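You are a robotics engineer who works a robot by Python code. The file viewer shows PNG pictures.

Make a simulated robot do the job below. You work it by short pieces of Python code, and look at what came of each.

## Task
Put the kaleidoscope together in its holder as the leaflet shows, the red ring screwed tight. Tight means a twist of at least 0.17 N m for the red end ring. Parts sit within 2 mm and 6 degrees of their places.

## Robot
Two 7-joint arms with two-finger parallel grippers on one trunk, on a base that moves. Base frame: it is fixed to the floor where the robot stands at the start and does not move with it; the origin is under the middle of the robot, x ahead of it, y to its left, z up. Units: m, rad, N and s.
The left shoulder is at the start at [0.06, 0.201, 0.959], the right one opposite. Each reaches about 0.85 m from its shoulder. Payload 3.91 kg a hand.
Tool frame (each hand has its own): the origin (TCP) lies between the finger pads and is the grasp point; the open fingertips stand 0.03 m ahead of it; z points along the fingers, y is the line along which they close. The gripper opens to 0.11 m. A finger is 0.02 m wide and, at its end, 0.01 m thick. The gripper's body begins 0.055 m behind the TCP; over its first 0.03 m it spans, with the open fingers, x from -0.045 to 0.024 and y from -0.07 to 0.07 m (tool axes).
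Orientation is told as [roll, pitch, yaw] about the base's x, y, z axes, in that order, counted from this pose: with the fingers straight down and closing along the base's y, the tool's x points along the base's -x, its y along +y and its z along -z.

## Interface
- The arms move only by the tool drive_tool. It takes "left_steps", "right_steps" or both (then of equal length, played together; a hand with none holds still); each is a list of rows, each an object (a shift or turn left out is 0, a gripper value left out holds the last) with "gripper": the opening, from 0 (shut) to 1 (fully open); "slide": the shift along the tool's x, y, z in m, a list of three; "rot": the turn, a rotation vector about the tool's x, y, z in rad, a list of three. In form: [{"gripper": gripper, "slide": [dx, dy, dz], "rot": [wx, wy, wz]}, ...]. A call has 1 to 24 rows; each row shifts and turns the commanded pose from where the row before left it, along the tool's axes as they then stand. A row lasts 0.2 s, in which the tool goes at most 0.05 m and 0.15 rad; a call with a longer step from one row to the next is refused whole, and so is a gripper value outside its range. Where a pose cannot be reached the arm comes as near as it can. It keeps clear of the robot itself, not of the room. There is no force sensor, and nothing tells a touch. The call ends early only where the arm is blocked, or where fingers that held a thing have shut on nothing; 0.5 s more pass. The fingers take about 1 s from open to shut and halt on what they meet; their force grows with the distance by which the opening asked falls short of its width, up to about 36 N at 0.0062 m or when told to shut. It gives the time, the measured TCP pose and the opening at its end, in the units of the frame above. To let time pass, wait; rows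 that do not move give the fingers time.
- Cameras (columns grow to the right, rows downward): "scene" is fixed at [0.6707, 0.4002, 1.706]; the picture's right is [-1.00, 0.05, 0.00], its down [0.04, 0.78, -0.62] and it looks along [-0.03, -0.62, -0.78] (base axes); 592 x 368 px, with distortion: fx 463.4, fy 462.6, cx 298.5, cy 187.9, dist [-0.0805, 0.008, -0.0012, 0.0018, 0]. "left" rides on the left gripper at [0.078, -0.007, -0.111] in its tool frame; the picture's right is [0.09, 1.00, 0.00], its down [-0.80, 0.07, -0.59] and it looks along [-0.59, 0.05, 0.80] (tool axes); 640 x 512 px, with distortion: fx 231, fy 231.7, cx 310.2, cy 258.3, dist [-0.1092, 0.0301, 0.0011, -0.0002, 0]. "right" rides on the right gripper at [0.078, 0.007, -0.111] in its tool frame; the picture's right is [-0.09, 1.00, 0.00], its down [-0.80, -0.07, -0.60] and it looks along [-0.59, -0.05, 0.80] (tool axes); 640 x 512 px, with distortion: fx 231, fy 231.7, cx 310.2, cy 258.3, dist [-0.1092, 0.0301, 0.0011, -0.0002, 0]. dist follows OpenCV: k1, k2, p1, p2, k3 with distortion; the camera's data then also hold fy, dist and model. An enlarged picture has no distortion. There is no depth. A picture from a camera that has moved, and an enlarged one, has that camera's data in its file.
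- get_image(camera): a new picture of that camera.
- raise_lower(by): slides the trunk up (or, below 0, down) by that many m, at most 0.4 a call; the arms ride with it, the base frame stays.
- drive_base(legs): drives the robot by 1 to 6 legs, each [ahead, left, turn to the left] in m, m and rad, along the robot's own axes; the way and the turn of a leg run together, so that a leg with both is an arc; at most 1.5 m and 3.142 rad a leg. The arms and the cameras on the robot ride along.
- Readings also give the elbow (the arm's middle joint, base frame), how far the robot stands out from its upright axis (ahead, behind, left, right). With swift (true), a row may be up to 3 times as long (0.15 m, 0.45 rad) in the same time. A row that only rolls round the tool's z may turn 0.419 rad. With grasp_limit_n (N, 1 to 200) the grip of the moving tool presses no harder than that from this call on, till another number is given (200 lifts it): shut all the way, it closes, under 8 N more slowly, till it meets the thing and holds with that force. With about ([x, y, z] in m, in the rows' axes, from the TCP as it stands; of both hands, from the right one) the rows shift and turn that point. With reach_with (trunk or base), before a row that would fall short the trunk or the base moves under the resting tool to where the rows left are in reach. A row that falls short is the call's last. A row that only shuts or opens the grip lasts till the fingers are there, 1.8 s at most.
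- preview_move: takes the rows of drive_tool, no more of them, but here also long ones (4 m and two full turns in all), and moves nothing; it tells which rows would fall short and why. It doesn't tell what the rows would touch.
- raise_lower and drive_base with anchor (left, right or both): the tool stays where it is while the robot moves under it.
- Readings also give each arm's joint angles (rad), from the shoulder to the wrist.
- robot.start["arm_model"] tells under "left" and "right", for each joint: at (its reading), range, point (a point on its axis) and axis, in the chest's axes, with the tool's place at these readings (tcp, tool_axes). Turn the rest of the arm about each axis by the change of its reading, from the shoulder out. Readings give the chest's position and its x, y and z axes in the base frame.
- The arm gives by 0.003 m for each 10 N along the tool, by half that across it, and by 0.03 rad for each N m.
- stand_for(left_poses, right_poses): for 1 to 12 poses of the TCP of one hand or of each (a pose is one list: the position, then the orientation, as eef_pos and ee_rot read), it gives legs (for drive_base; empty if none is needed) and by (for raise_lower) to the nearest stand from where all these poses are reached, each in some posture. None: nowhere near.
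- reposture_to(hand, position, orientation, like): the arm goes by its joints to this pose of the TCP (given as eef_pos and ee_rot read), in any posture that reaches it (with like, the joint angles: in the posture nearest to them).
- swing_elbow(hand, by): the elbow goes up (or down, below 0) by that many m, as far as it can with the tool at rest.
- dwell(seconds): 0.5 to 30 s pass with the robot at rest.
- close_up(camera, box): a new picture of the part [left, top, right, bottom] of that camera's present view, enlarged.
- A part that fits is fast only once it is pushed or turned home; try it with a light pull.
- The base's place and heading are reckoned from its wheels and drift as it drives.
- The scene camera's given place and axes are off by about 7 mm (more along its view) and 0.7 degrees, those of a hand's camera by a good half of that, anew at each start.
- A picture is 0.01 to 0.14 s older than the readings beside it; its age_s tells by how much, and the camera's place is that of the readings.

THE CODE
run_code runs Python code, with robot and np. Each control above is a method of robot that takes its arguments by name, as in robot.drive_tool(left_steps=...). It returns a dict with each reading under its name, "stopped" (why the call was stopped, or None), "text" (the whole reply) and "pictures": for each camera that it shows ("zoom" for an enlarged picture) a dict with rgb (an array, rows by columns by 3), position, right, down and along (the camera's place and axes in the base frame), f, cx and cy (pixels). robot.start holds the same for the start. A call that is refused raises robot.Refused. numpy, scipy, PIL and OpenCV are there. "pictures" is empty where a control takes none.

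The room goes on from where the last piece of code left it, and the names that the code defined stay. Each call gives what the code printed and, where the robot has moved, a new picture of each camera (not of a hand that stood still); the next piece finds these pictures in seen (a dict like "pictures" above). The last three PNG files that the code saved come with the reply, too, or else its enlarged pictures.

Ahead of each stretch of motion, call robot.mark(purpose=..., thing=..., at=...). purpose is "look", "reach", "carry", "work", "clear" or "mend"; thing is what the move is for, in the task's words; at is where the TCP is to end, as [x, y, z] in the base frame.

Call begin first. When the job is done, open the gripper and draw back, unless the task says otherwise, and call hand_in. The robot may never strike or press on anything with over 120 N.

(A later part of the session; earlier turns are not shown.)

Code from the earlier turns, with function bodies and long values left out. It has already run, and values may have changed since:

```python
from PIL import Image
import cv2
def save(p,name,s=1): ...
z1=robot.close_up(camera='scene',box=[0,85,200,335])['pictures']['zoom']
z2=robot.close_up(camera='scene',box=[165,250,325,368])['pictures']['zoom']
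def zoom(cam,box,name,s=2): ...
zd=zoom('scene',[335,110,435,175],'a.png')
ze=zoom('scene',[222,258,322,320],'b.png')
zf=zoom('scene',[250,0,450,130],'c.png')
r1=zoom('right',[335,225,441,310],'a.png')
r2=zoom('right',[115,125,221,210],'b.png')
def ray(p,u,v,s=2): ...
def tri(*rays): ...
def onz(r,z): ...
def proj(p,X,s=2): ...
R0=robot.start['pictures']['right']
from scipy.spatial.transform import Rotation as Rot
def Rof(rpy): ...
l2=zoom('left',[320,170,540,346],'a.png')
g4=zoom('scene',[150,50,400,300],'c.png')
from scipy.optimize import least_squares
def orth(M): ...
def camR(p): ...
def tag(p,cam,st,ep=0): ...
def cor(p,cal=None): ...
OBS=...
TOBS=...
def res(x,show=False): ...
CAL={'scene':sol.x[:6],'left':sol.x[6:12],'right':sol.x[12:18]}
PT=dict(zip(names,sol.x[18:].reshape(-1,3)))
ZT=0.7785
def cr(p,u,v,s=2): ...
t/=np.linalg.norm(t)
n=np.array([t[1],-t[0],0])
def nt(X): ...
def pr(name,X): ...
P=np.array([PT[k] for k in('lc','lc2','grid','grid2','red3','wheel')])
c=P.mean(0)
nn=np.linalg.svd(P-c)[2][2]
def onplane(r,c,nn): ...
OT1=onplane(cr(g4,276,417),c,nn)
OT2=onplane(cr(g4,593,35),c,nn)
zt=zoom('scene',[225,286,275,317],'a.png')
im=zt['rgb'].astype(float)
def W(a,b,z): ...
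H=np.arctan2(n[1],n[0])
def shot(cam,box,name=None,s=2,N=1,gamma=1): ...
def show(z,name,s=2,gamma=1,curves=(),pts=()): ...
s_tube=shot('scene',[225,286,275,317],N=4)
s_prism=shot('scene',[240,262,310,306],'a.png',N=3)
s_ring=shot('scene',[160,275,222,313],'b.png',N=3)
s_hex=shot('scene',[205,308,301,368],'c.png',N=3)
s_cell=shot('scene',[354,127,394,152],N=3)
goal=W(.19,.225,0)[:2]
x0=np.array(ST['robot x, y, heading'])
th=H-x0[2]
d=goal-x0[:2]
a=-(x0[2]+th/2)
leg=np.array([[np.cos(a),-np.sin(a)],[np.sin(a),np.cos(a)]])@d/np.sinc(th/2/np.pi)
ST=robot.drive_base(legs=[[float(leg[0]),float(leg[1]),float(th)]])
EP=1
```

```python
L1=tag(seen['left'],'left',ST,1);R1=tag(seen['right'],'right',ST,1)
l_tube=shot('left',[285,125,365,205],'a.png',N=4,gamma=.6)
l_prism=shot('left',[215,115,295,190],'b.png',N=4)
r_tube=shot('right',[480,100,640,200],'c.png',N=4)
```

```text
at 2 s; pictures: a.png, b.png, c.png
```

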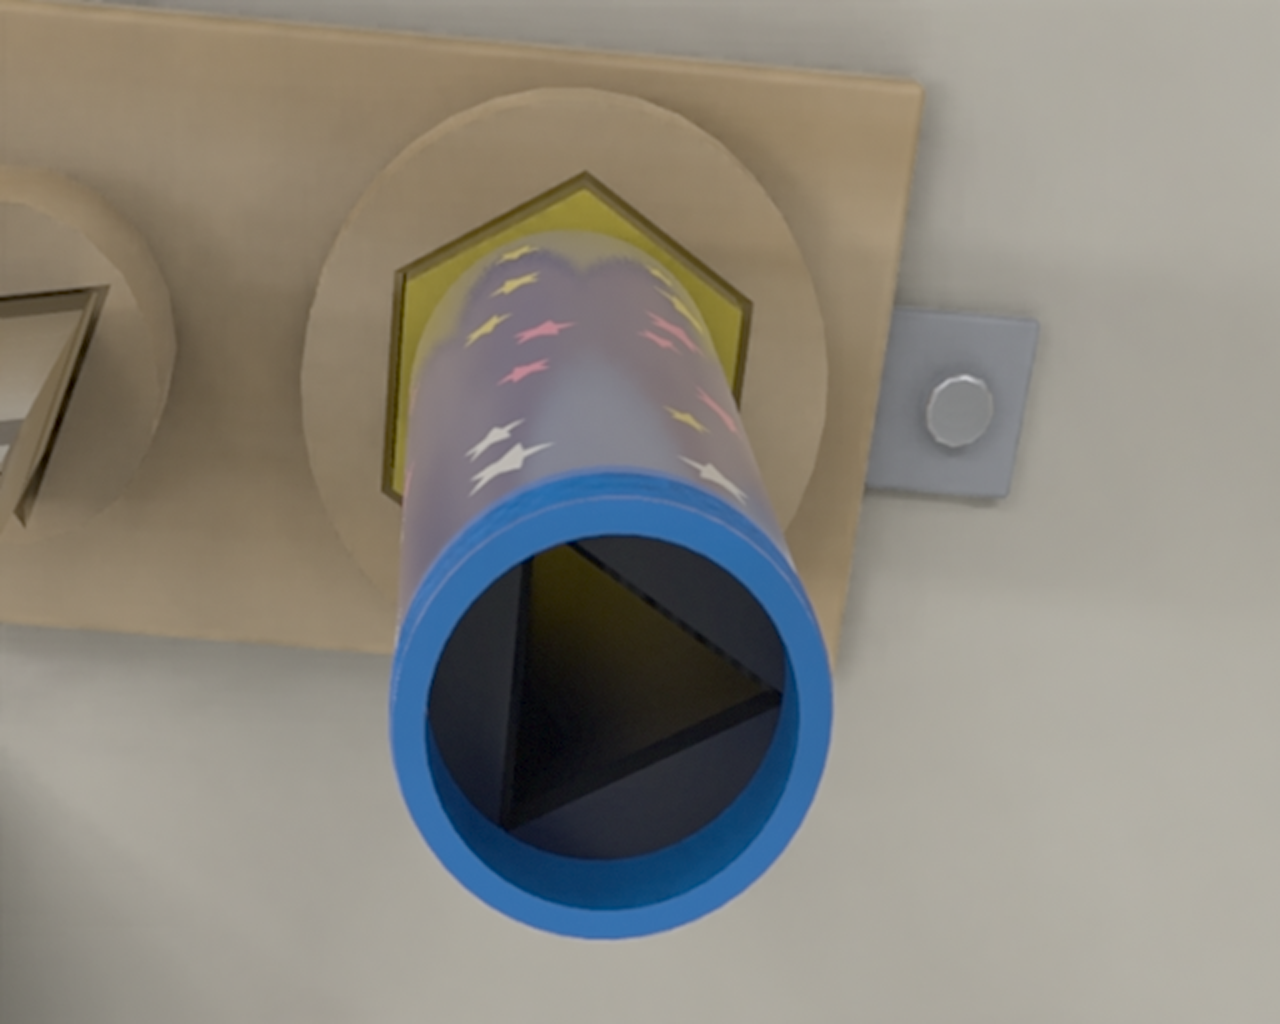

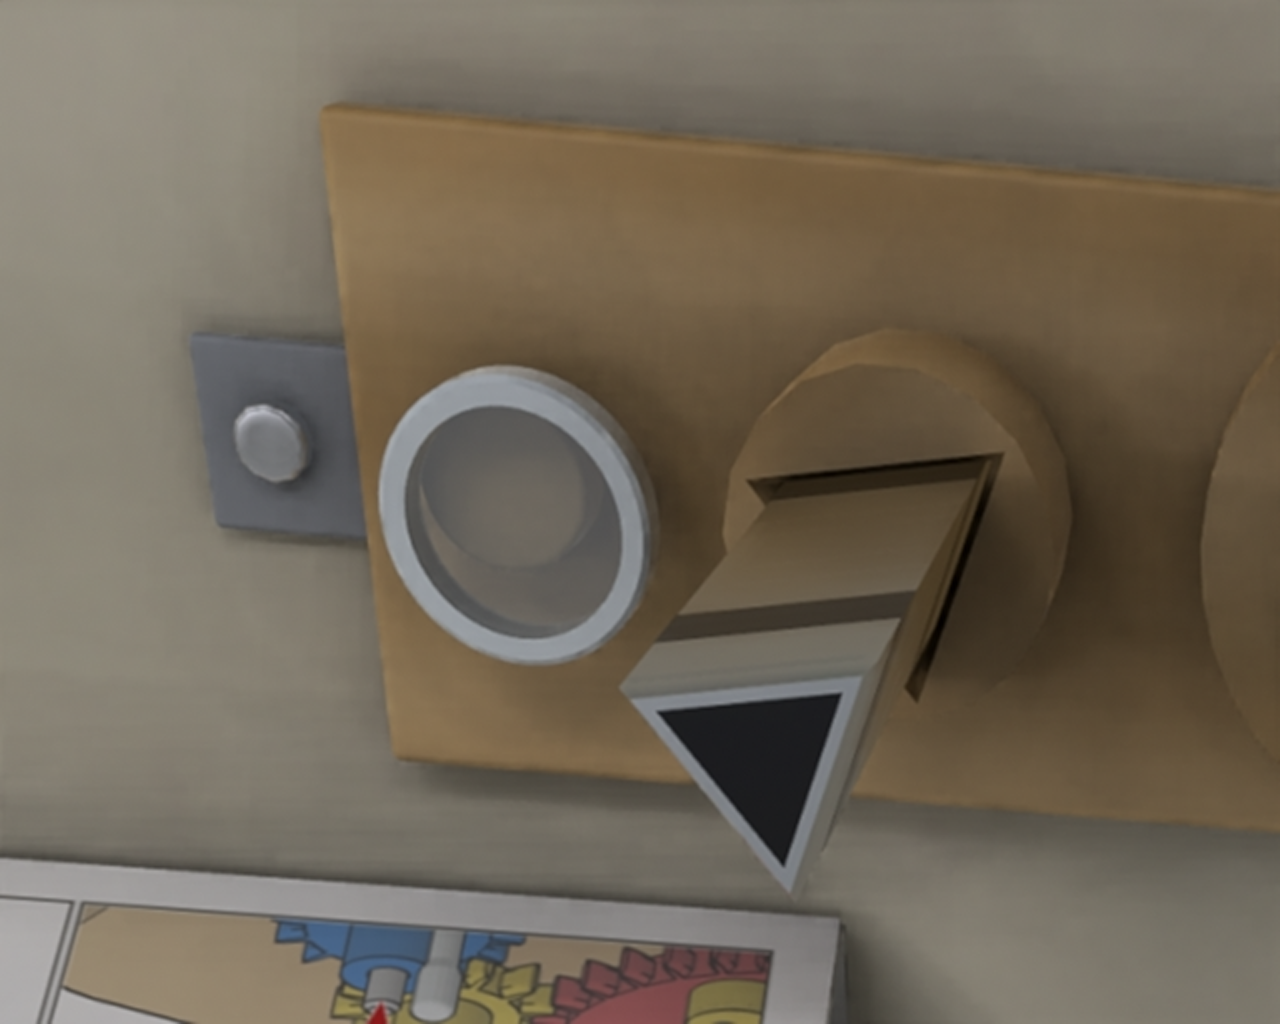

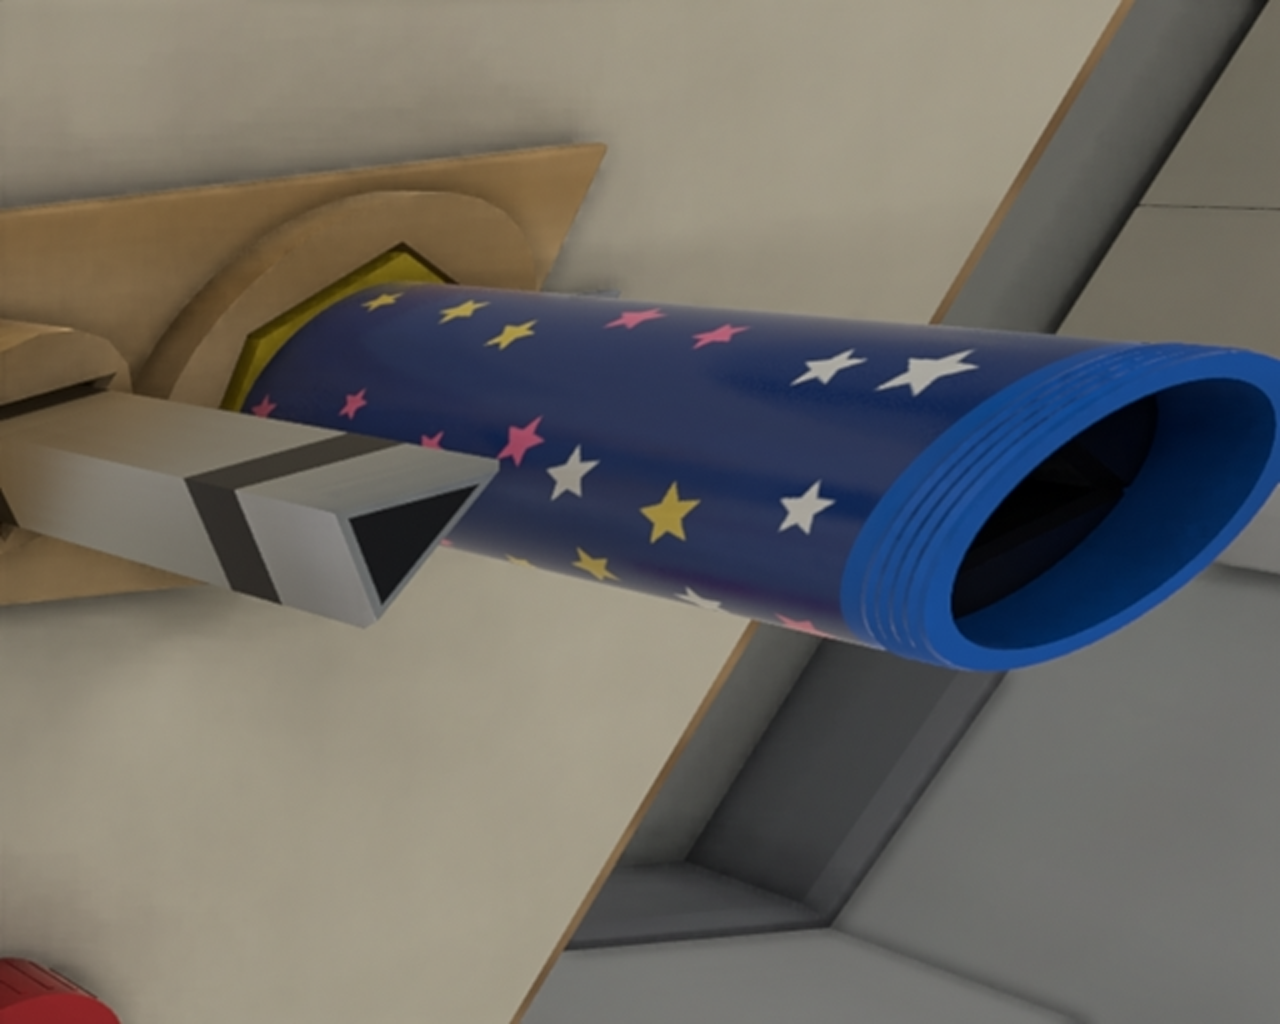

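```python
r_disc=shot('right',[405,100,540,200],'a.png',N=4)
l_leaf=shot('left',[40,130,330,300],'b.png',N=4)
r_leaf=shot('right',[130,45,470,290],'c.png',N=4)
l_ring=shot('left',[276,210,336,258],N=4)
r_cell=shot('right',[130,130,186,175],N=4)
```

```text
at 2 s; pictures: a.png, b.png, c.png
```

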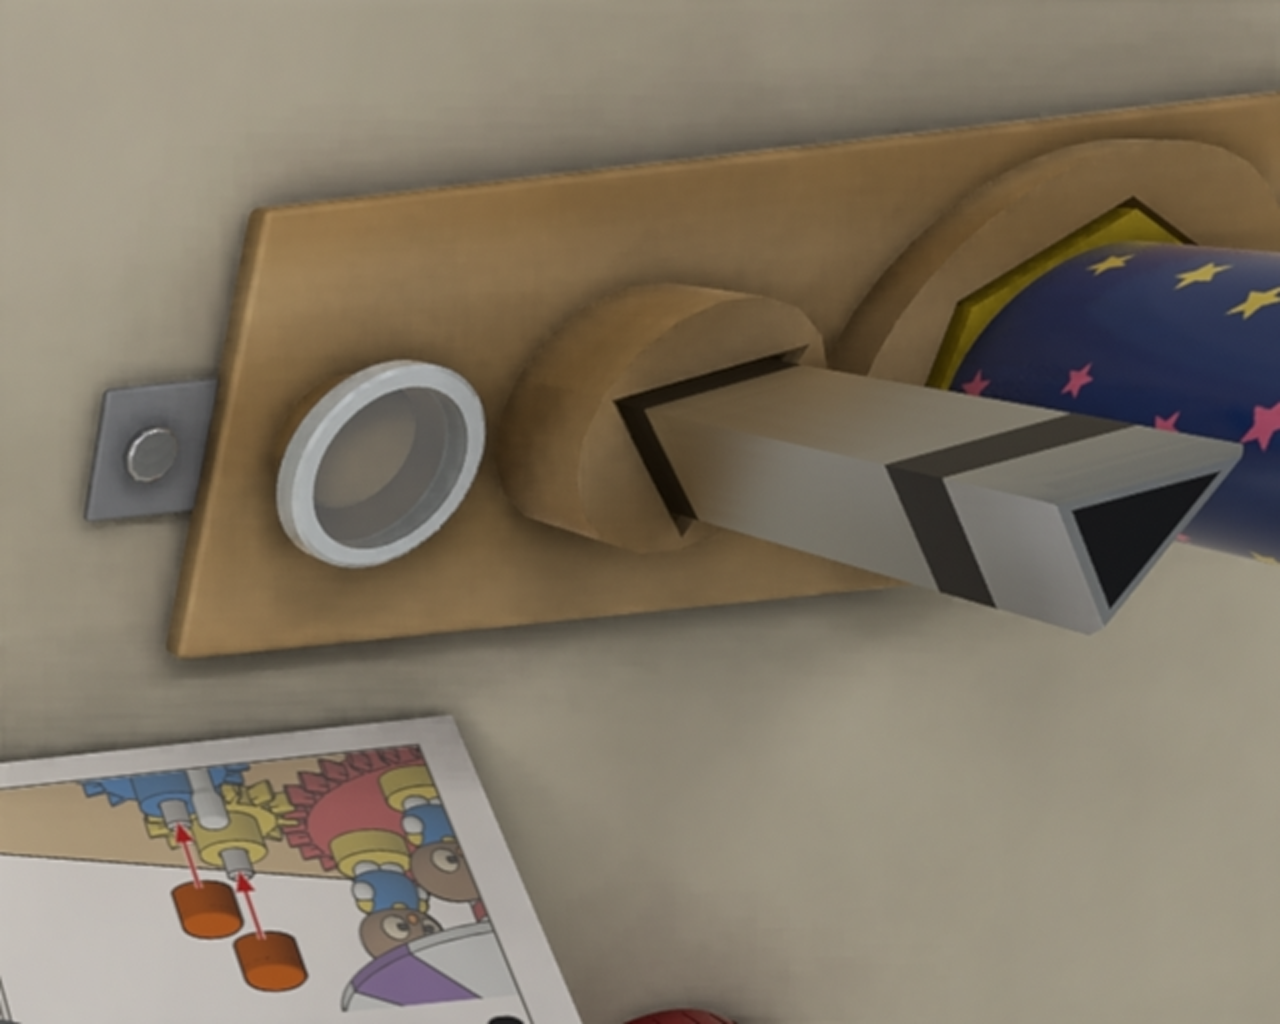

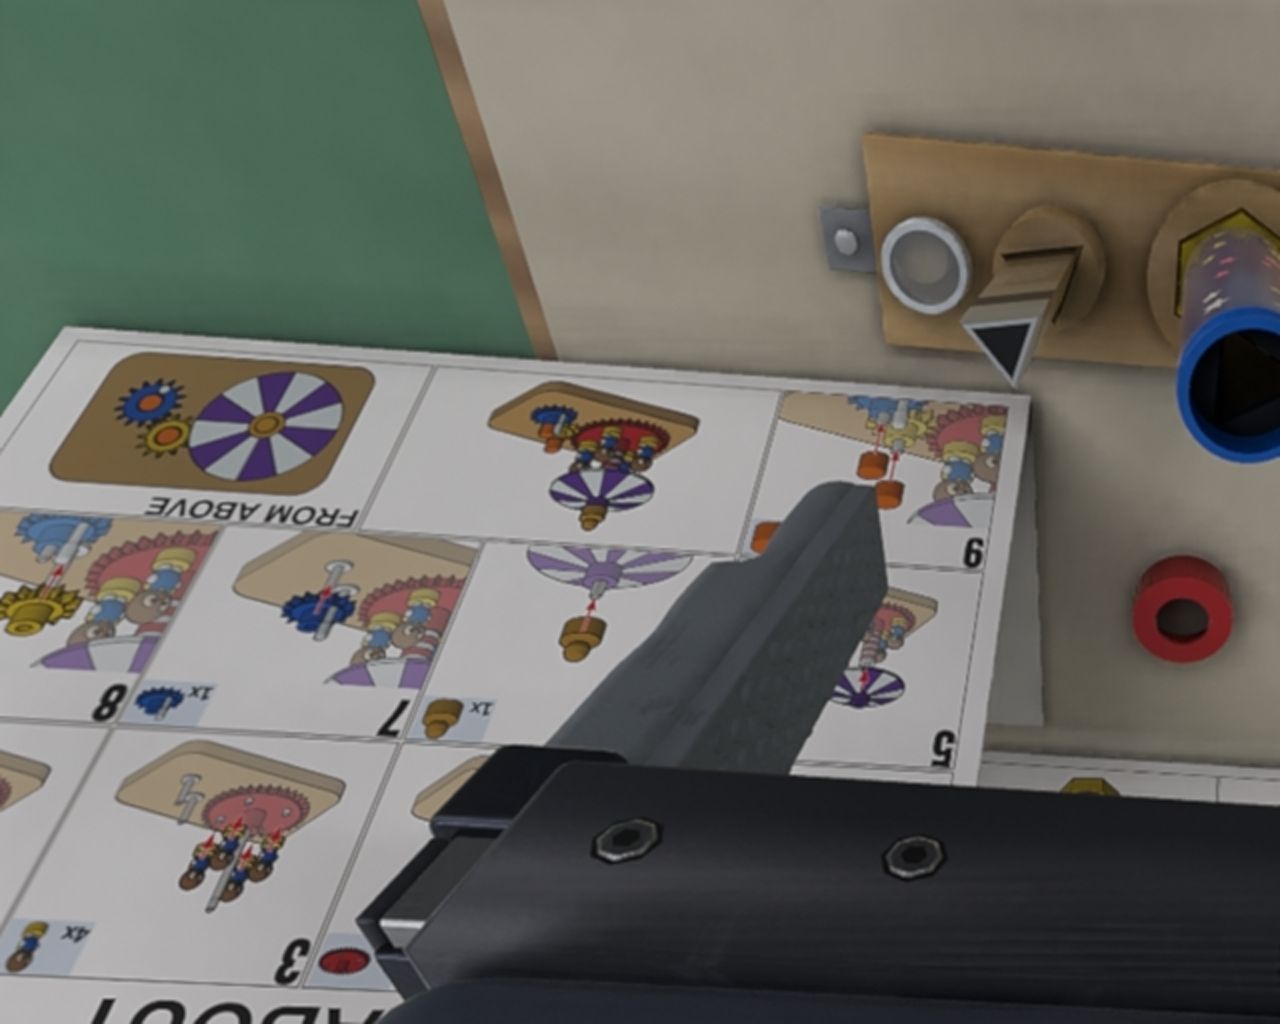

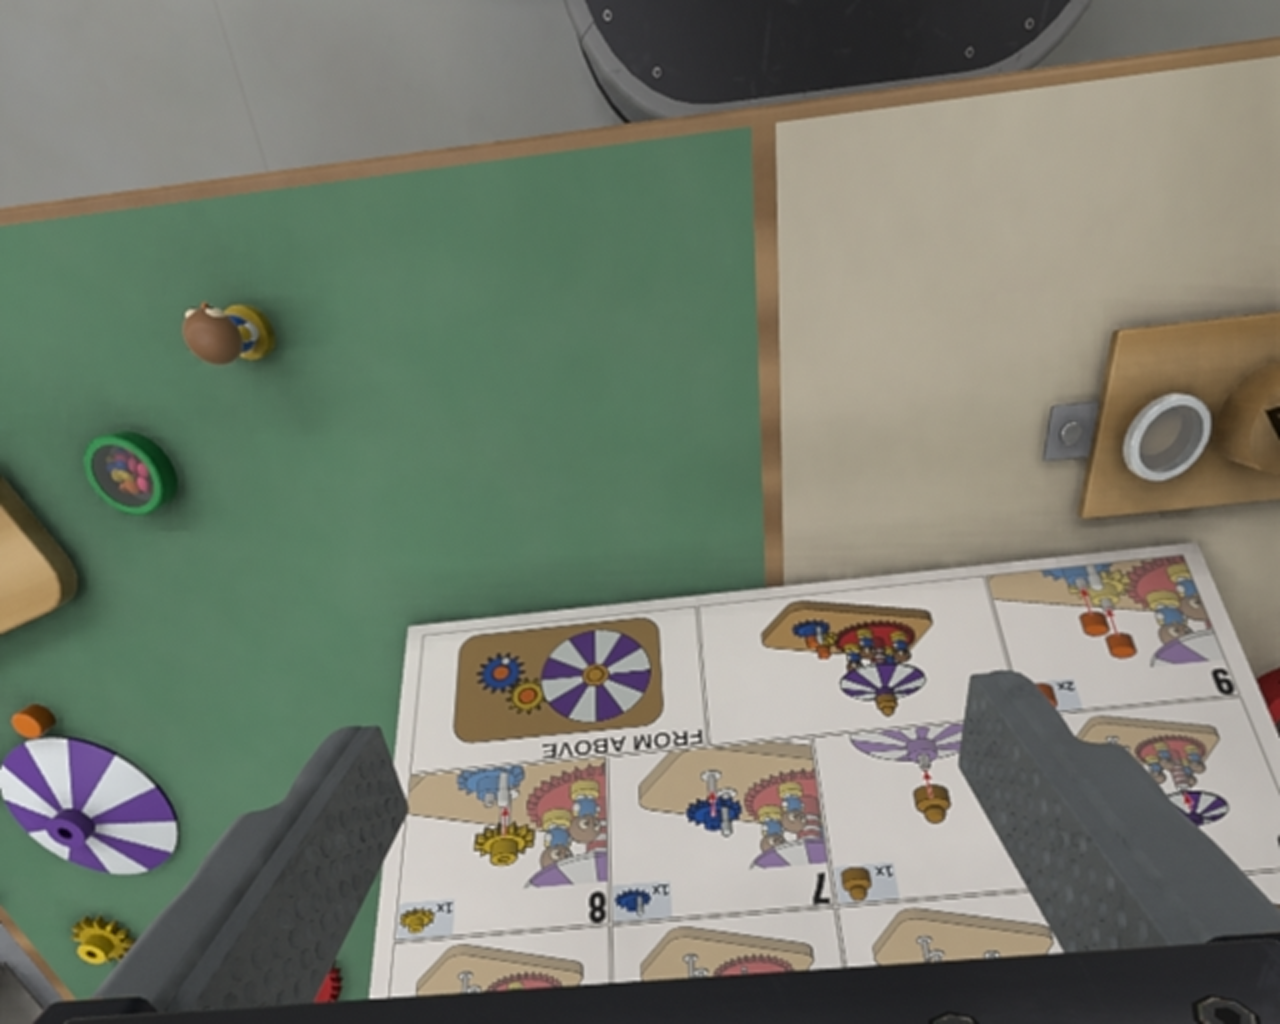

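```python
OBS+=[('screw',l_prism,269,443),('screw',r_disc,154,455),('screw',s_prism,860,124),
('tab1',l_prism,192,336),('tab1',r_disc,107,392),('tab1',s_prism,970,110),('tab2',l_prism,217,526),('tab2',r_disc,88,520),('tab2',s_prism,815,43),
('lc',l_prism,839,917),('lc',r_disc,453,716),('lc',s_prism,204,410),
('sk1',l_prism,1002,453),('sk1',r_disc,810,344),('sk1',s_prism,578,714),('sk1',l_tube,108,285),
('sk2',l_prism,747,481),('sk2',r_disc,614,401),('sk2',s_prism,659,476),
('sk3',l_prism,918,702),('sk3',r_disc,682,536),('sk3',s_prism,401,534),
('pA',l_prism,785,868),('pA',r_disc,1111,609),('pA',s_prism,422,188),
('pB',l_prism,656,712),('pB',r_disc,1072,511),('pB',s_prism,583,153),
('pC',l_prism,843,692),('pC',r_disc,1220,472),('pC',s_prism,532,296),
('hx1',l_tube,586,171),('hx1',r_disc,1134,196),('hx1',s_hex,766,181),('hx2',l_tube,753,301),('hx2',s_hex,770,346),('hx3',l_tube,395,271),('hx3',r_disc,957,302),
('screwB',l_tube,960,412),('screwB',s_hex,458,612),
('st1',l_tube,511,465),('st1',r_tube,927,371),('st2',l_tube,495,439),('st2',r_tube,828,367),('st3',l_tube,714,477),('st3',s_hex,648,80),('st4',l_tube,524,372),('st4',r_tube,719,336),
('lc2',l_leaf,64,327),('lc2',r_leaf,408,626),('wheel',l_leaf,266,425),('wheel',r_leaf,596,675),('grid',l_leaf,433,367),('grid',r_leaf,698,608),('grid2',l_leaf,361,530),('grid2',r_leaf,708,746),
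('red3',l_leaf,344,961),('mat',r_leaf,776,123),('gm',r_leaf,751,127),('owl',r_leaf,213,334),('cell',r_leaf,124,474)]
OBS=[o for o in OBS if not(o[1] is z1 and o[0] in('mat','gm'))]
def pkey(p): return (p['cam'],)+tuple(np.round(p['T'][p['cam']][0],4))+tuple(np.round(p['T'][p['cam']][1][:,0],3)) if p['cam']!='scene' else None
PAR={'scene':CAL['scene'],'left':CAL['left'],'right':CAL['right'],'ep0':np.zeros(3),'fw':np.array([0.0097])}
for k in {o[0] for o in OBS}: PAR[k]=tri(*[cr(*o[1:]) for o in OBS if o[0]==k])[0]
def rv(v): return cv2.Rodrigues(np.asarray(v,float))[0]
def ep0(P,X,R=None):
    Rz=rv([0,0,P['ep0'][2]]); X=Rz@X+np.r_[P['ep0'][:2],0]
    return X if R is None else (X,Rz@R)
def cor(p,P=None,local=False):
    P=P or PAR; c=P[p['cam']]
    if '_R' not in p: p['_R']=camR(p)
    R=p['_R']; q=dict(p); X=np.array(p['position'])+R@c[:3]; R=R@rv(c[3:])
    if p['cam']!='scene' and not local:
        if '_k' not in p: p['_k']=pkey(p)
        if p['_k'] in P:
            e=P[p['_k']];T=p['T'][p['cam']][0];E=rv(e[3:]);X=T+e[:3]+E@(X-T);R=E@R
        if p['ep']==0: X,R=ep0(P,X,R)
    q['position']=X;q['right'],q['down'],q['along']=R.T
    return q
PRI={'scene':[.01,.01,.015,.015,.015,.015],'left':[.004,.004,.007,.007,.007,.007],'right':[.004,.004,.007,.007,.007,.007],'ep0':[.01,.01,.02]}
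PN=np.array([.0002]*3+[.0007]*3)
COBS=[]  # (circle name, picture, edge points)
def plane_pts(q,uv,z):
    x=((uv[:,0]+.5)/2-.5-q['cx'])/q['f'];y=((uv[:,1]+.5)/2-.5-q['cy'])/q['f']
    d=q['along']+x[:,None]*q['right']+y[:,None]*q['down']
    return q['position']+d*((z-q['position'][2])/d[:,2])[:,None]
def circ_res(q,uv,c):
    X=plane_pts(q,uv,c[2]);d=X-c[:3];Y=c[:3]+d*(c[3]/np.linalg.norm(d,axis=1))[:,None]
    a=proj(q,Y);b=proj(q,Y+np.cross([0,0,1.],d)*1e-2)-a;b/=np.linalg.norm(b,axis=1)[:,None]
    e=uv-a;return e[:,0]*b[:,1]-e[:,1]*b[:,0]
EXTRA=[lambda P:[(P[k][2]-P['mat'][2])/.0005 for k in('gm','mat2')]+[P['leg'][2]/.003]]
def resid(P,show=False):
    r=[];cache={}
    def C(p):
        if id(p) not in cache: cache[id(p)]=cor(p,P)
        return cache[id(p)]
    for k,p,u,v in OBS:
        e=proj(C(p),P[k])[0]-[u,v];r.append(e/1.2)
        if show and abs(e).max()>2: print(k,p['cam'],p['ep'],e.round(1))
    for h,q,p,u,v in TOBS:
        T,R=p['T'][h];X=T+R@np.array([np.sign(q[0])*P['fw'][0],q[1],q[2]])
        if p['cam']==h: e=proj(cor(p,P,True),X)[0]-[u,v]
        else: e=proj(C(p),ep0(P,X) if p['ep']==0 else X)[0]-[u,v]
        r.append(e/2)
        if show: print(h,q,p['cam'],e.round(1))
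    for k,p,uv in COBS:
        e=circ_res(C(p),uv,P[k]);r.append(e/np.sqrt(len(e))*4)
        if show: print('circ',k,p['cam'],len(e),e.mean().round(2),e.std().round(2))
    for k in P:
        if k in PRI: r.append(P[k]/PRI[k])
        elif isinstance(k,tuple): r.append(P[k]/PN)
    for f in EXTRA: r.append(np.array(f(P),float))
    return np.concatenate(r)
def solve(show=True):
    global PAR,SD
    for p in [o[1] for o in OBS]+[o[1] for o in COBS]:
        k=pkey(p)
        if k and k not in PAR: PAR[k]=np.zeros(6)
    ks=list(PAR);ix=np.cumsum([0]+[len(PAR[k]) for k in ks])
    un=lambda x:{k:x[ix[i]:ix[i+1]] for i,k in enumerate(ks)}
    x=np.concatenate([PAR[k] for k in ks])
    for it in range(3):
        r=resid(un(x));J=np.empty((len(r),len(x)))
        for i in range(len(x)):
            y=x.copy();y[i]+=1e-6;J[:,i]=(resid(un(y))-r)/1e-6
        Hh=J.T@J+np.eye(len(x));x=x-np.linalg.solve(Hh,J.T@r)
    PAR=un(x);SD=un(np.sqrt(np.diag(np.linalg.inv(Hh))));r=resid(PAR,show);print('chi2',(r**2).sum(),len(r),len(x))
    for k in ks:
        if k in PRI or k=='fw' or isinstance(k,tuple): print(k if isinstance(k,str) else (k[0],np.array(k[1:4])),(PAR[k]*1000).round(2),(SD[k]*1000).round(2))
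solve()
for k in('mat','pA','pB','pC','sk1','sk2','sk3','hx1','hx2','hx3','screw','screwB','cell'): print(k,PAR[k],SD[k]*1000)
```

```text
screw scene 0 [-2.   0.1]
screw right 0 [1.4 2.2]
tab1 scene 0 [-3.5  1. ]
tab2 scene 0 [-2.5 -1.9]
tab2 right 0 [-0.3  2.2]
cell scene 0 [-0.2  2.5]
mat2 left 0 [6.6 2.5]
mat2 right 0 [-7.  -4.6]
lc scene 0 [ 4.6 -1.3]
sk1 scene 0 [ 3.1 -5.6]
sk2 scene 0 [ 1.4 -3.9]
wheel scene 0 [-2.2  2.3]
lc2 left 0 [-0.4 -2. ]
lc2 scene 0 [-4.3  2.1]
grid left 0 [0.6 2.4]
grid2 right 0 [ 0.1 -4. ]
kal left 0 [-3.4 -0.3]
kal scene 0 [-3.   6.7]
red3 left 0 [-0.3 -2.3]
red3 scene 0 [-2.2  6.4]
leg left 0 [2.6 1.4]
leg right 0 [-3.  -1.5]
screw left 1 [ 2.5 -4.8]
screw right 1 [-3.2 -0.2]
screw scene 0 [-1.8 -3.3]
tab1 left 1 [ 0.1 -6.7]
tab1 scene 0 [-3.3 -2.2]
tab2 left 1 [ 2.3 -5.1]
lc left 1 [8.9 8.8]
lc right 1 [-4.8 -2.9]
lc scene 0 [ 5.7 -1.9]
sk1 left 1 [11.  -0.6]
sk1 right 1 [-6.4  0.5]
sk1 scene 0 [  5.3 -11.4]
sk1 left 1 [10.4 -0. ]
sk2 left 1 [ 8.4 -1.9]
sk2 right 1 [-2.4 -0.8]
sk2 scene 0 [-0.1 -4.9]
sk3 left 1 [8.2 3.4]
sk3 right 1 [-2.9 -1.1]
sk3 scene 0 [ 5.9 -4.3]
pA left 1 [1.5 5.3]
pA scene 0 [5.4 1. ]
pC left 1 [3.2 2.8]
pC scene 0 [ 4.1 -1.8]
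hx1 left 1 [-48.6  23.5]
hx1 right 1 [23.2 16.5]
hx1 scene 0 [26.7 60.7]
hx2 left 1 [ -4.4 -43.5]
hx2 scene 0 [-63.4 -21.1]
screwB left 1 [0.1 5.3]
screwB scene 0 [6.2 2.6]
st3 left 1 [-0.   3.8]
st3 scene 0 [5.9 2.7]
lc2 left 1 [-0.9 -2.6]
lc2 right 1 [1.4 3.6]
grid2 left 1 [-0.6  2.2]
red3 left 1 [-1.7  2.4]
owl right 1 [-3.  -1.5]
cell right 1 [-2.6 -0.5]
right (-0.01, -0.055, 0.03) scene [0.6 0.4]
right (0.01, -0.055, 0.03) scene [-4.4 -0.8]
right (-0.01, -0.055, 0.03) right [5.4 1.6]
right (0.01, -0.055, 0.03) right [ 5.6 -3. ]
right (-0.01, 0.055, 0.03) right [-4.1 -5.7]
right (0.01, 0.055, 0.03) right [-5.  -1.7]
left (-0.01, -0.055, 0.03) left [-6.5  1.7]
left (0.01, -0.055, 0.03) left [-5.8 -1.2]
left (-0.01, 0.055, 0.03) left [5.  3.1]
left (0.01, 0.055, 0.03) left [5.5 2.7]
chi2 11619.346606699532 274 139
scene [ 10.38 -10.69 -18.92 -28.72  -7.1    9.17] [1.55 1.54 1.44 1.68 1.71 1.35]
left [-1.87  2.15  5.5  -8.13 10.54 -1.  ] [0.31 0.28 0.35 1.62 1.54 1.04]
right [ -2.44   0.1    8.63 -15.54  15.52   9.93] [0.3  0.27 0.35 1.5  1.49 1.01]
ep0 [-0.82  1.17 -4.67] [0.5 0.9 1.2]
fw [9.61] [0.1]
('right', array([ 0.4151, -0.1624,  1.1015])) [ 0.48  0.08 -0.1  -2.65 -0.65  0.98] [0.19 0.19 0.19 0.66 0.63 0.65]
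('left', array([0.4107, 0.1763, 1.0959])) [-0.29 -0.14  0.46 -0.84 -1.22 -2.07] [0.19 0.2  0.19 0.6  0.63 0.62]
('left', array([0.7201, 0.0589, 1.0952])) [ 0.33  0.1  -1.2   1.31  0.65  2.3 ] [0.19 0.19 0.19 0.6  0.64 0.63]
('right', array([ 0.5589, -0.2376,  1.1016])) [-0.33 -0.1   0.79  2.71 -1.08 -1.31] [0.19 0.19 0.19 0.66 0.64 0.64]
mat [ 0.4873 -0.1326  0.7776] [0.5259 0.5353 0.8561]
pA [0.7131 0.0002 0.9167] [0.3591 0.319  0.6108]
pB [ 0.6949 -0.0035  0.9163] [0.3416 0.3121 0.5942]
pC [0.7008 0.0141 0.9167] [0.3507 0.3139 0.6143]
sk1 [0.7008 0.0226 0.8191] [0.471  0.4048 0.8007]
sk2 [ 0.6906 -0.0079  0.8184] [0.4611 0.4    0.7767]
sk3 [ 0.7225 -0.0016  0.8189] [0.4942 0.4212 0.8203]
hx1 [0.7124 0.075  0.8225] [0.4985 0.4363 0.8803]
hx2 [0.7252 0.0957 0.8442] [0.5066 0.4337 0.9939]
hx3 [0.7155 0.0541 0.8073] [0.5208 0.4488 0.9419]
screw [ 0.6635 -0.0717  0.7858] [0.4889 0.4319 0.8183]
screwB [0.7714 0.1184 0.7745] [0.6806 0.5646 1.1435]
cell [ 0.4159 -0.4597  0.7871] [0.7228 1.2043 1.7212]
at 2 s; pictures: none, as the robot has not moved
```

```python
OBS=[o for o in OBS if not(o[1] is s_hex and o[0] in('hx1','hx2'))]+[('hx1',s_hex,770,346),('hx2',s_hex,626,438),('hx3',s_hex,766,181)]
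solve()
for k in('mat','pA','pB','pC','sk1','sk2','sk3','hx1','hx2','hx3','screw','screwB','cell'): print(k,PAR[k],SD[k]*1000)
```

```text
tab1 scene 0 [-1.   2.1]
right (-0.01, -0.055, 0.03) scene [ 3.2 -1.2]
right (0.01, -0.055, 0.03) scene [-1.7 -1.7]
right (-0.01, -0.055, 0.03) right [2.  2.9]
right (0.01, -0.055, 0.03) right [ 1.6 -2.8]
right (-0.01, 0.055, 0.03) right [-0.7 -1.5]
right (0.01, 0.055, 0.03) right [-2.2  0.2]
left (-0.01, -0.055, 0.03) left [-0.1  1.9]
left (0.01, -0.055, 0.03) left [0.3 0.9]
left (-0.01, 0.055, 0.03) left [ 1.3 -0.6]
left (0.01, 0.055, 0.03) left [-0.7 -0.7]
chi2 89.35112400643419 276 139
scene [ -3.17   4.08  -9.15 -14.6    8.99   1.34] [1.5  1.5  1.44 1.66 1.69 1.35]
left [ 0.15  4.17  3.42  1.47 -2.02  1.96] [0.31 0.28 0.36 1.62 1.53 1.04]
right [ 0.7   1.35 10.22 -4.26 -1.73  3.33] [0.3  0.27 0.34 1.5  1.48 1.01]
ep0 [-1.09  0.14 -0.39] [0.51 0.89 1.2 ]
fw [9.61] [0.1]
('right', array([ 0.4151, -0.1624,  1.1015])) [ 0.02 -0.01  0.06  0.16 -0.31  0.21] [0.19 0.19 0.19 0.66 0.63 0.65]
('left', array([0.4107, 0.1763, 1.0959])) [-0.1  -0.08  0.05 -0.65  0.04 -0.66] [0.19 0.2  0.19 0.6  0.63 0.62]
('left', array([0.7201, 0.0589, 1.0952])) [ 0.03  0.01 -0.1   0.63 -0.32  0.43] [0.19 0.19 0.19 0.6  0.64 0.62]
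('right', array([ 0.5589, -0.2376,  1.1016])) [-0.03 -0.01  0.11  0.03  0.33 -0.33] [0.19 0.19 0.19 0.66 0.64 0.64]
mat [ 0.4824 -0.1363  0.778 ] [0.5233 0.5346 0.8555]
pA [ 0.7111 -0.0029  0.9103] [0.3608 0.3257 0.6167]
pB [ 0.6926 -0.0065  0.9102] [0.3434 0.3184 0.5997]
pC [0.6988 0.0112 0.9101] [0.3531 0.3209 0.6203]
sk1 [0.6971 0.0193 0.813 ] [0.4716 0.4106 0.8092]
sk2 [ 0.6865 -0.0116  0.813 ] [0.4603 0.405  0.7839]
sk3 [ 0.7187 -0.0054  0.8128] [0.4931 0.4273 0.8281]
hx1 [0.7131 0.0804 0.7964] [0.5324 0.472  0.9452]
hx2 [0.7369 0.0948 0.7969] [0.5804 0.501  1.11  ]
hx3 [0.7134 0.0522 0.7964] [0.524  0.4572 0.9176]
screw [ 0.6583 -0.0755  0.7822] [0.4846 0.4357 0.8236]
screwB [0.7657 0.1168 0.7821] [0.6512 0.5501 1.1164]
cell [ 0.4114 -0.4596  0.7937] [0.7197 1.1936 1.668 ]
at 2 s; pictures: none, as the robot has not moved
```

```python
from scipy.ndimage import map_coordinates,gaussian_filter,gaussian_filter1d
def circle(c,N=90,a0=0,a1=360):
    a=np.radians(np.linspace(a0,a1,N,endpoint=False));return np.stack([c[0]+c[3]*np.cos(a),c[1]+c[3]*np.sin(a),c[2]+0*a],1)
def find_edges(p,a,nrm,w,thr=3):
    im=p.get('img',p['rgb']).astype(float);im=gaussian_filter(im,(0.6,0.6,0));ss=np.arange(-w-1,w+1.01,0.5);out=[]
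    for q,m in zip(a,nrm):
        S=(q+ss[:,None]*m+.5)/2-.5
        if S.min()<1 or S[:,0].max()>im.shape[1]-2 or S[:,1].max()>im.shape[0]-2: continue
        v=np.stack([map_coordinates(im[:,:,c],[S[:,1],S[:,0]],order=1) for c in range(3)],1)
        g=np.linalg.norm(gaussian_filter1d(v,2,axis=0,order=1,mode='nearest'),axis=1)*4
        i=np.argmax(g)
        if i<2 or i>len(g)-3 or g[i]<thr: continue
        dd=(g[i-1]-g[i+1])/(2*(g[i-1]-2*g[i]+g[i+1]));out.append(q+(ss[i]+dd*.5)*m)
    return np.array(out).reshape(-1,2)
def cedges(p,c,w=6,a0=0,a1=360,N=90,thr=3):
    q=cor(p);X=circle(c,N,a0,a1);a=proj(q,X);b=proj(q,X+np.cross([0,0,1.],X-c[:3])*1e-2)-a;b/=np.linalg.norm(b,axis=1)[:,None]
    return find_edges(p,a,np.stack([b[:,1],-b[:,0]],1),w,thr)
def fit1(p,uv,z,c0=None):
    X=plane_pts(cor(p),np.array(uv,float),z)[:,:2]
    if c0 is None:
        s=np.linalg.lstsq(np.c_[2*X,np.ones(len(X))],(X**2).sum(1),rcond=None)[0];c0=[s[0],s[1],z,np.sqrt(s[2]+s[0]**2+s[1]**2)]
    s=least_squares(lambda c:(np.linalg.norm(X-c[:2],axis=1)-c[2])*1e4,[c0[0],c0[1],c0[3]],loss='cauchy',x_scale=1e-3).x
    return np.array([s[0],s[1],z,s[2]])
def trace(p,z,seed=None,c=None,w=6,a0=0,a1=360,thr=3):
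    if c is None: c=fit1(p,seed,z)
    for ww in(w,3):
        uv=cedges(p,c,ww,a0,a1,thr=thr);c=fit1(p,uv,z,c)
    e=circ_res(cor(p),uv,c);uv=uv[abs(e)<max(1,2.5*np.median(abs(e)))]
    print(p['cam'],(c*1000).round(2),len(uv),e.std().round(2));return c,uv
def addc(k,p,z,seed=None,c=None,**kw):
    c,uv=trace(p,z,seed,c,**kw);COBS.append((k,p,uv));PAR.setdefault(k,c);return c
COBS.clear()
addc('tin',l_tube,.94,[(428,715),(615,535),(800,715),(608,910)])
addc('tin',s_tube,.94,[(344,380),(590,142),(824,355),(580,592)])
addc('tin',r_tube,.94,[(950,605),(1003,649),(1275,425),(1222,378),(1060,452)])
addc('din',l_prism,.803,[(406,498),(500,407),(623,548),(535,638)])
addc('din',r_disc,.803,[(314,495),(415,386),(468,440),(365,548)])
addc('din',r1,.803,[(363,520),(440,457),(506,500),(425,566)])
addc('din',s_prism,.803,[(718,171),(817,266),(710,369),(640,342)],a0=50,a1=310)
addc('rout',s_ring,.803,[(367,370),(625,131),(827,310),(565,553)])
c=fit1(l_leaf,[(1134,618),(1183,662),(1233,618),(1183,570)],.803)
addc('rout',l_ring,.803,c=c,w=10)
c=fit1(zd,[(397,313),(469,262),(542,313),(469,366)],.794);addc('cout',s_cell,.794,c=c)
addc('cout',r2,.794,[(278,465),(345,389),(508,540),(435,609)])
solve(False)
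for k in('tin','din','rout','cout','mat'): print(k,PAR[k]*1000,SD[k]*1000)
zt_=PAR['tin'][2]
trace(l_tube,zt_,[(391,715),(608,940),(833,715),(480,892)],a0=-140,a1=80);trace(s_tube,zt_,[(302,380),(595,105),(866,350),(400,185)],a0=180,a1=360)
for d in(.013,.015,.017): trace(l_tube,zt_-d,[(445,775),(605,860),(775,740)],a0=-100,a1=50);trace(s_tube,zt_-d,[(380,370),(610,220),(800,310)],a0=225,a1=345)
show(l_ring,'a.png',curves=[circle(PAR['rout'],40)]);show(s_cell,'b.png',curves=[circle(PAR['cout'],40)]);show(r_cell,'c.png',curves=[circle(PAR['cout'],40)])
```

```text
left [737.31  66.59 940.    17.97] 90 0.21
scene [737.39  66.66 940.    18.02] 90 0.33
right [736.59  65.57 940.    17.87] 86 0.27
left [679.12 -44.65 803.    13.99] 90 0.17
right [678.98 -44.86 803.    13.93] 90 0.14
right [679.16 -44.89 803.    13.9 ] 90 0.14
scene [679.23 -44.54 803.    14.  ] 90 0.13
scene [873.19 -20.04 803.    25.54] 82 0.72
left [872.5  -20.51 803.    25.49] 83 0.58
scene [ 411.49 -459.43  794.     17.41] 86 0.5
right [ 411.83 -459.87  794.     17.34] 78 0.87
chi2 117.99365686731878 1231 155
scene [ -3.38   4.92  -7.91 -13.93   9.19   1.41] [1.09 1.1  1.15 1.24 1.27 1.08]
left [ 0.1   4.14  3.43  1.34 -1.85  2.07] [0.27 0.23 0.33 1.28 1.28 0.95]
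right [ 0.53  1.36  9.93 -4.35 -0.84  4.1 ] [0.25 0.23 0.32 1.22 1.23 0.92]
ep0 [-0.72  0.73 -0.83] [0.44 0.77 1.05]
fw [9.61] [0.1]
('right', array([ 0.4151, -0.1624,  1.1015])) [-0.03 -0.01  0.07 -0.14 -0.27  0.16] [0.19 0.19 0.18 0.63 0.62 0.65]
('left', array([0.4107, 0.1763, 1.0959])) [-0.12 -0.09  0.09 -0.75  0.03 -0.76] [0.19 0.2  0.19 0.59 0.62 0.62]
('left', array([0.7201, 0.0589, 1.0952])) [ 0.04 -0.01 -0.15  0.72 -0.35  0.51] [0.19 0.19 0.18 0.59 0.63 0.62]
('right', array([ 0.5589, -0.2376,  1.1016])) [-0.04  0.    0.14  0.31  0.14 -0.33] [0.19 0.19 0.18 0.63 0.62 0.63]
tin [737.3248  66.5928 940.0145  17.9781] [0.3429 0.2772 0.5293 0.0316]
din [679.1832 -44.4207 803.5315  13.9533] [0.3693 0.3243 0.6465 0.0273]
rout [873.1712 -20.7572 801.8672  25.5461] [0.6271 0.4418 0.8316 0.0519]
cout [ 411.7525 -459.0141  794.2883   17.3709] [0.6324 0.84   1.1232 0.0376]
mat [ 482.6112 -135.7124  778.3078] [0.4581 0.4462 0.742 ]
left [737.07  66.65 940.01  21.2 ] 80 0.8
scene [737.26  66.82 940.01  21.23] 78 0.78
left [736.96  66.71 927.01  17.95] 89 0.34
scene [737.23  67.1  927.01  18.02] 88 0.38
left [737.55  66.56 925.01  18.08] 89 0.34
scene [737.39  66.22 925.01  18.06] 88 0.38
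left [738.14  66.41 923.01  18.21] 89 0.34
scene [737.55  65.35 923.01  18.11] 88 0.38
at 2 s; pictures: a.png, b.png, c.png
```

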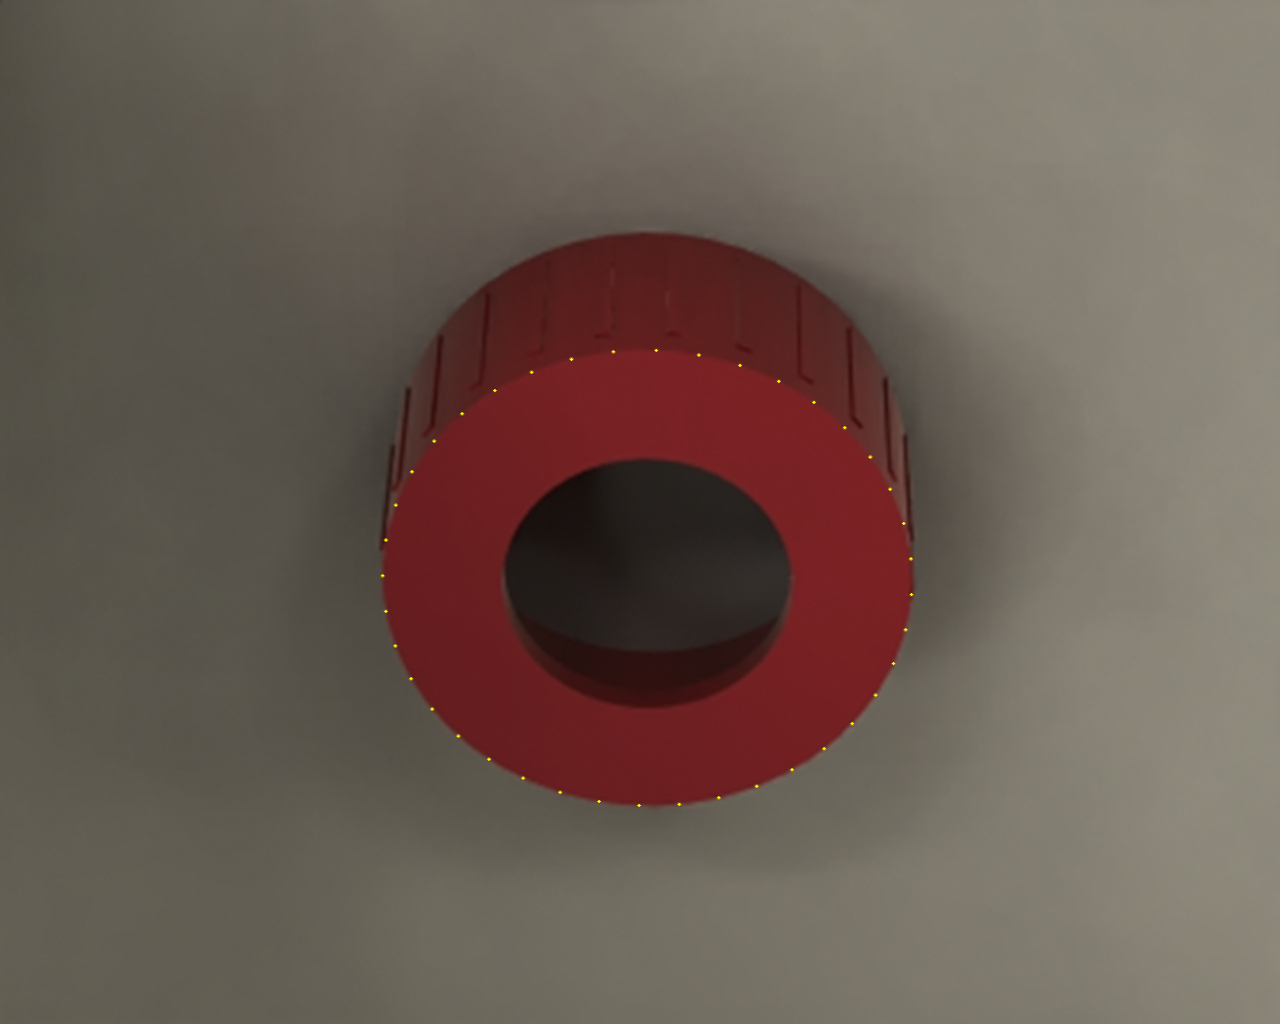

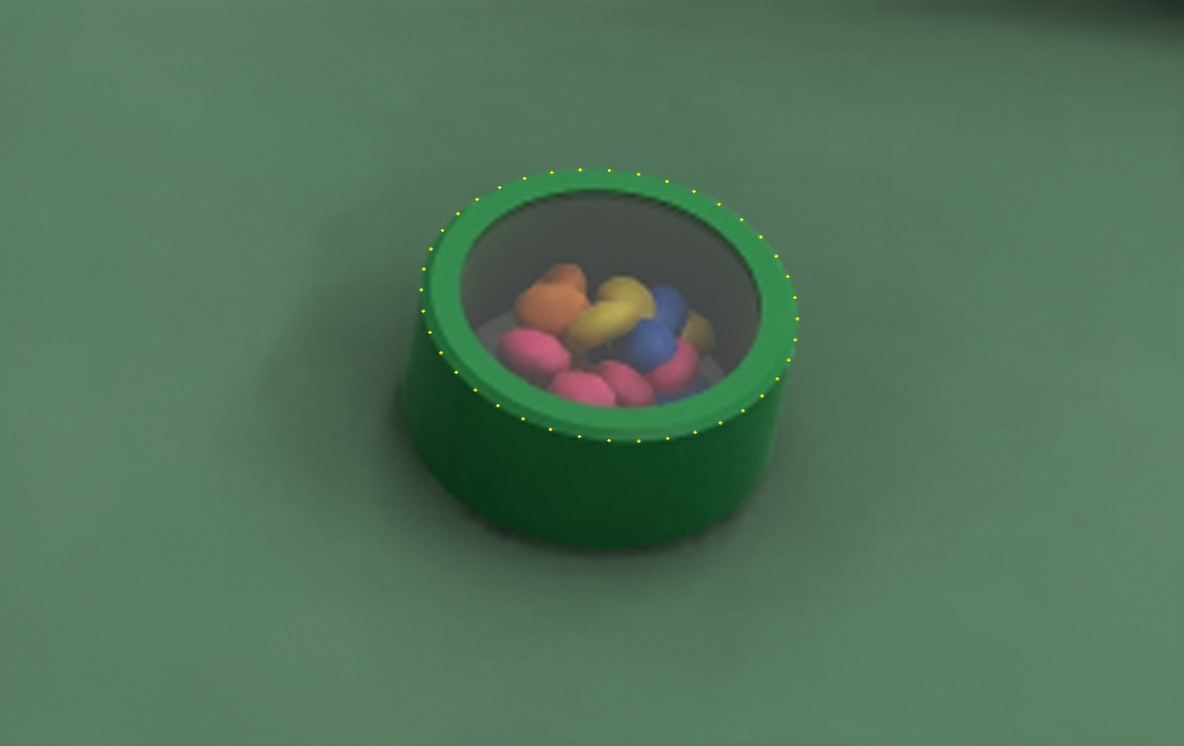

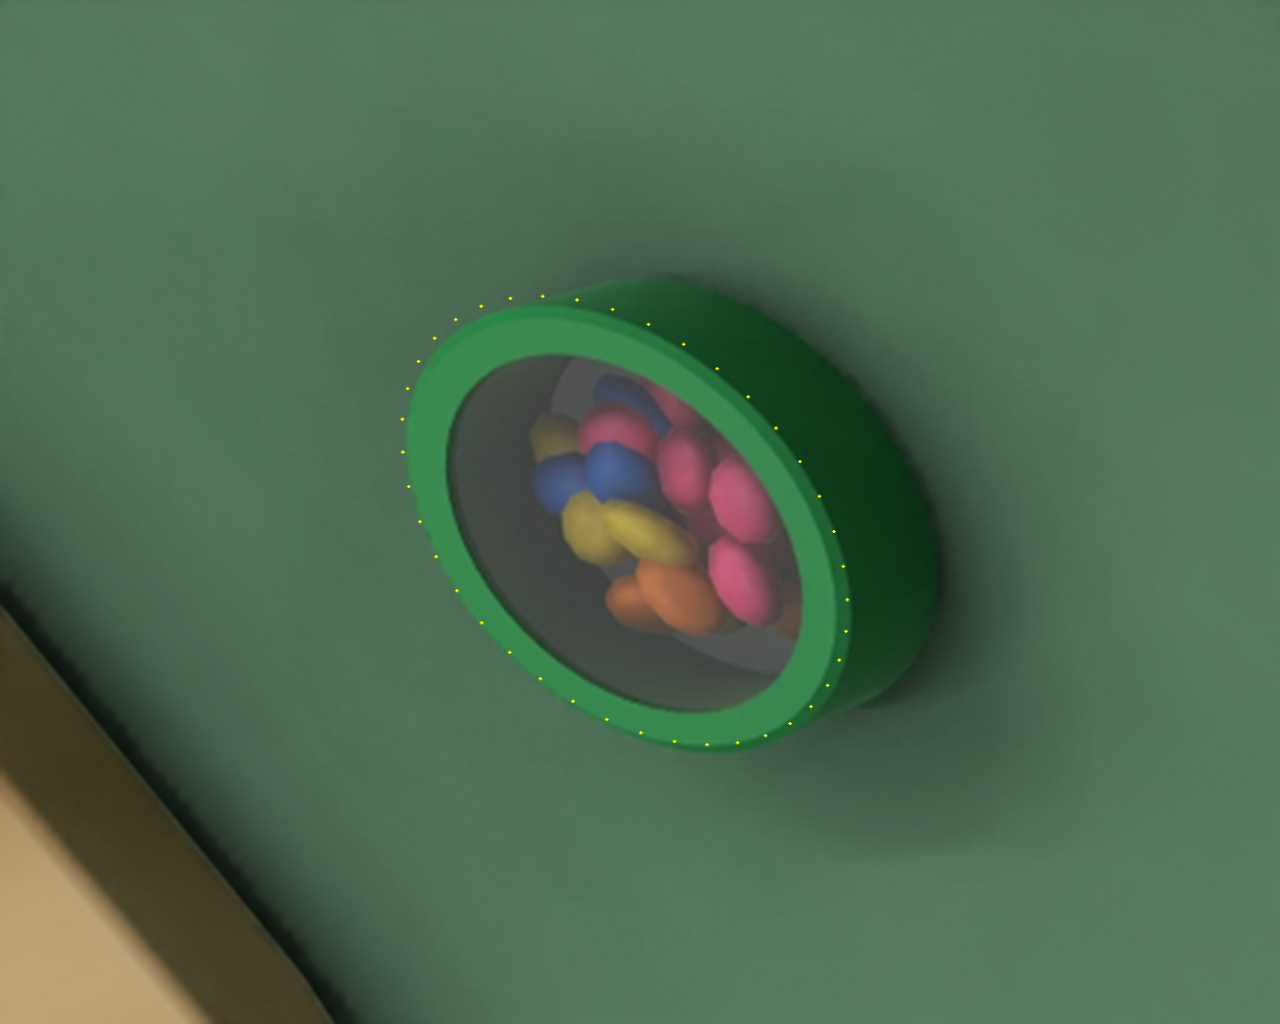

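```python
from scipy.spatial.transform import Slerp
from scipy.interpolate import BPoly
def pose(h,s=None):
    s=s or ST; return np.array(s[h+'_eef_pos']),Rof(s[h+'_ee_rot'])
CMD={h:pose(h) for h in('left','right')}
def Ry(yaw): return Rof([0,0,yaw])
def rows_from(h,poses,grips=None):
    T,R=CMD[h];rows=[]
    for i,(T2,R2) in enumerate(poses):
        r={'slide':[float(v) for v in R.T@(T2-T)],'rot':[float(v) for v in Rot.from_matrix(R.T@R2).as_rotvec()]}
        if grips is not None and grips[i] is not None: r['gripper']=float(grips[i])
        rows.append(r);T,R=T2,R2
    return rows
def ease(s): return 0.35*s+0.65*(3*s*s-2*s**3)
def curve(start,ctrl,R1,N,r0=0,r1=1):
    T,R=start;P=np.array([T]+list(ctrl));B=BPoly(P[:,None,:],[0,1]);u=np.linspace(0,1,400);X=B(u)
    L=np.r_[0,np.cumsum(np.linalg.norm(np.diff(X,axis=0),axis=1))]+u*1e-9;L/=L[-1];w=Rot.from_matrix(R1@R.T).as_rotvec();out=[]
    for i in range(1,N+1):
        s=ease(i/N);k=np.clip((s-r0)/(r1-r0),0,1);out.append((B(np.interp(s,L,u)),rv(w*k)@R))
    return out
def report(h):
    T,R=pose(h);print(h,'t',ST['t'],'stopped',ST['stopped'],'pos',T,'rot',ST[h+'_ee_rot'],'w',ST[h+'_gripper_width'],'err mm',((T-CMD[h][0])*1000).round(2),'mrad',(Rot.from_matrix(R@CMD[h][1].T).as_rotvec()*1000).round(1),'j',ST[h+'_joint angles'],'chest',ST['chest position'])
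def go(h,poses,g=None,**kw):
    global ST
    grips=g if isinstance(g,list) else [g]+[None]*(len(poses)-1)
    ST=robot.drive_tool(**{h+'_steps':rows_from(h,poses,grips)},**kw);CMD[h]=poses[-1];report(h);return ST
def mark(purpose,thing,at): robot.mark(purpose=purpose,thing=thing,at=[float(v) for v in at])
def full(cam): return tag(robot.get_image(camera=cam)['pictures'][cam],cam,ST,EP)
def look(cam,X,half,name=None,**kw):
    p=full(cam);c=proj(cor(p),X,1).mean(0);Hh,Ww=p['rgb'].shape[:2];hv=half*Hh/Ww
    box=[max(0,c[0]-half),max(0,c[1]-hv),min(Ww,c[0]+half),min(Hh,c[1]+hv)]
    return shot(cam,box,name,N=kw.pop('N',3),**kw)
Z=np.array([0,0,1.])
V=np.array([PAR[k] for k in('pA','pB','pC')]);pc=V.mean(0);an=np.degrees(np.arctan2(*(V-pc)[:,1::-1].T));print(pc,an)
aC=np.radians(np.mean(an+[120,240,0]));yawP=aC-np.pi/2;uC=np.array([np.cos(aC),np.sin(aC),0]);print(np.degrees(aC))
G=pc+0.0037*uC
pre=G+Z*(0.03+0.012)
mark('reach','mirror prism',G+Z*0.016)
go('left',curve(CMD['left'],[pre+Z*0.10,pre+Z*0.07,pre],Ry(yawP),10,0,.85),0.42)
a=look('left',pc,75,'a.png');b=look('left',PAR['tin'][:3],55,'b.png',gamma=.6);c=look('right',pc,70,'c.png');l_p2,l_t2,r_p2=a,b,c
```

```text
[0.7008 0.0009 0.9109] [ -18.8368 -139.0549  100.8626]
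100.99031266508172
left t 5.5 stopped None pos [0.6982 0.005  0.9537] rot [0.001, 0.003, 0.191] w 0.0463 err mm [-1.88  0.48  0.79] mrad [ 0.4  3.1 -0.8] j [-0.403, 0.349, -0.019, 1.747, -0.339, 1.204, 1.237] chest [0.2783, 0.1055, 0.9576]
at 5 s; pictures: scene, left, a.png, b.png, c.png
```

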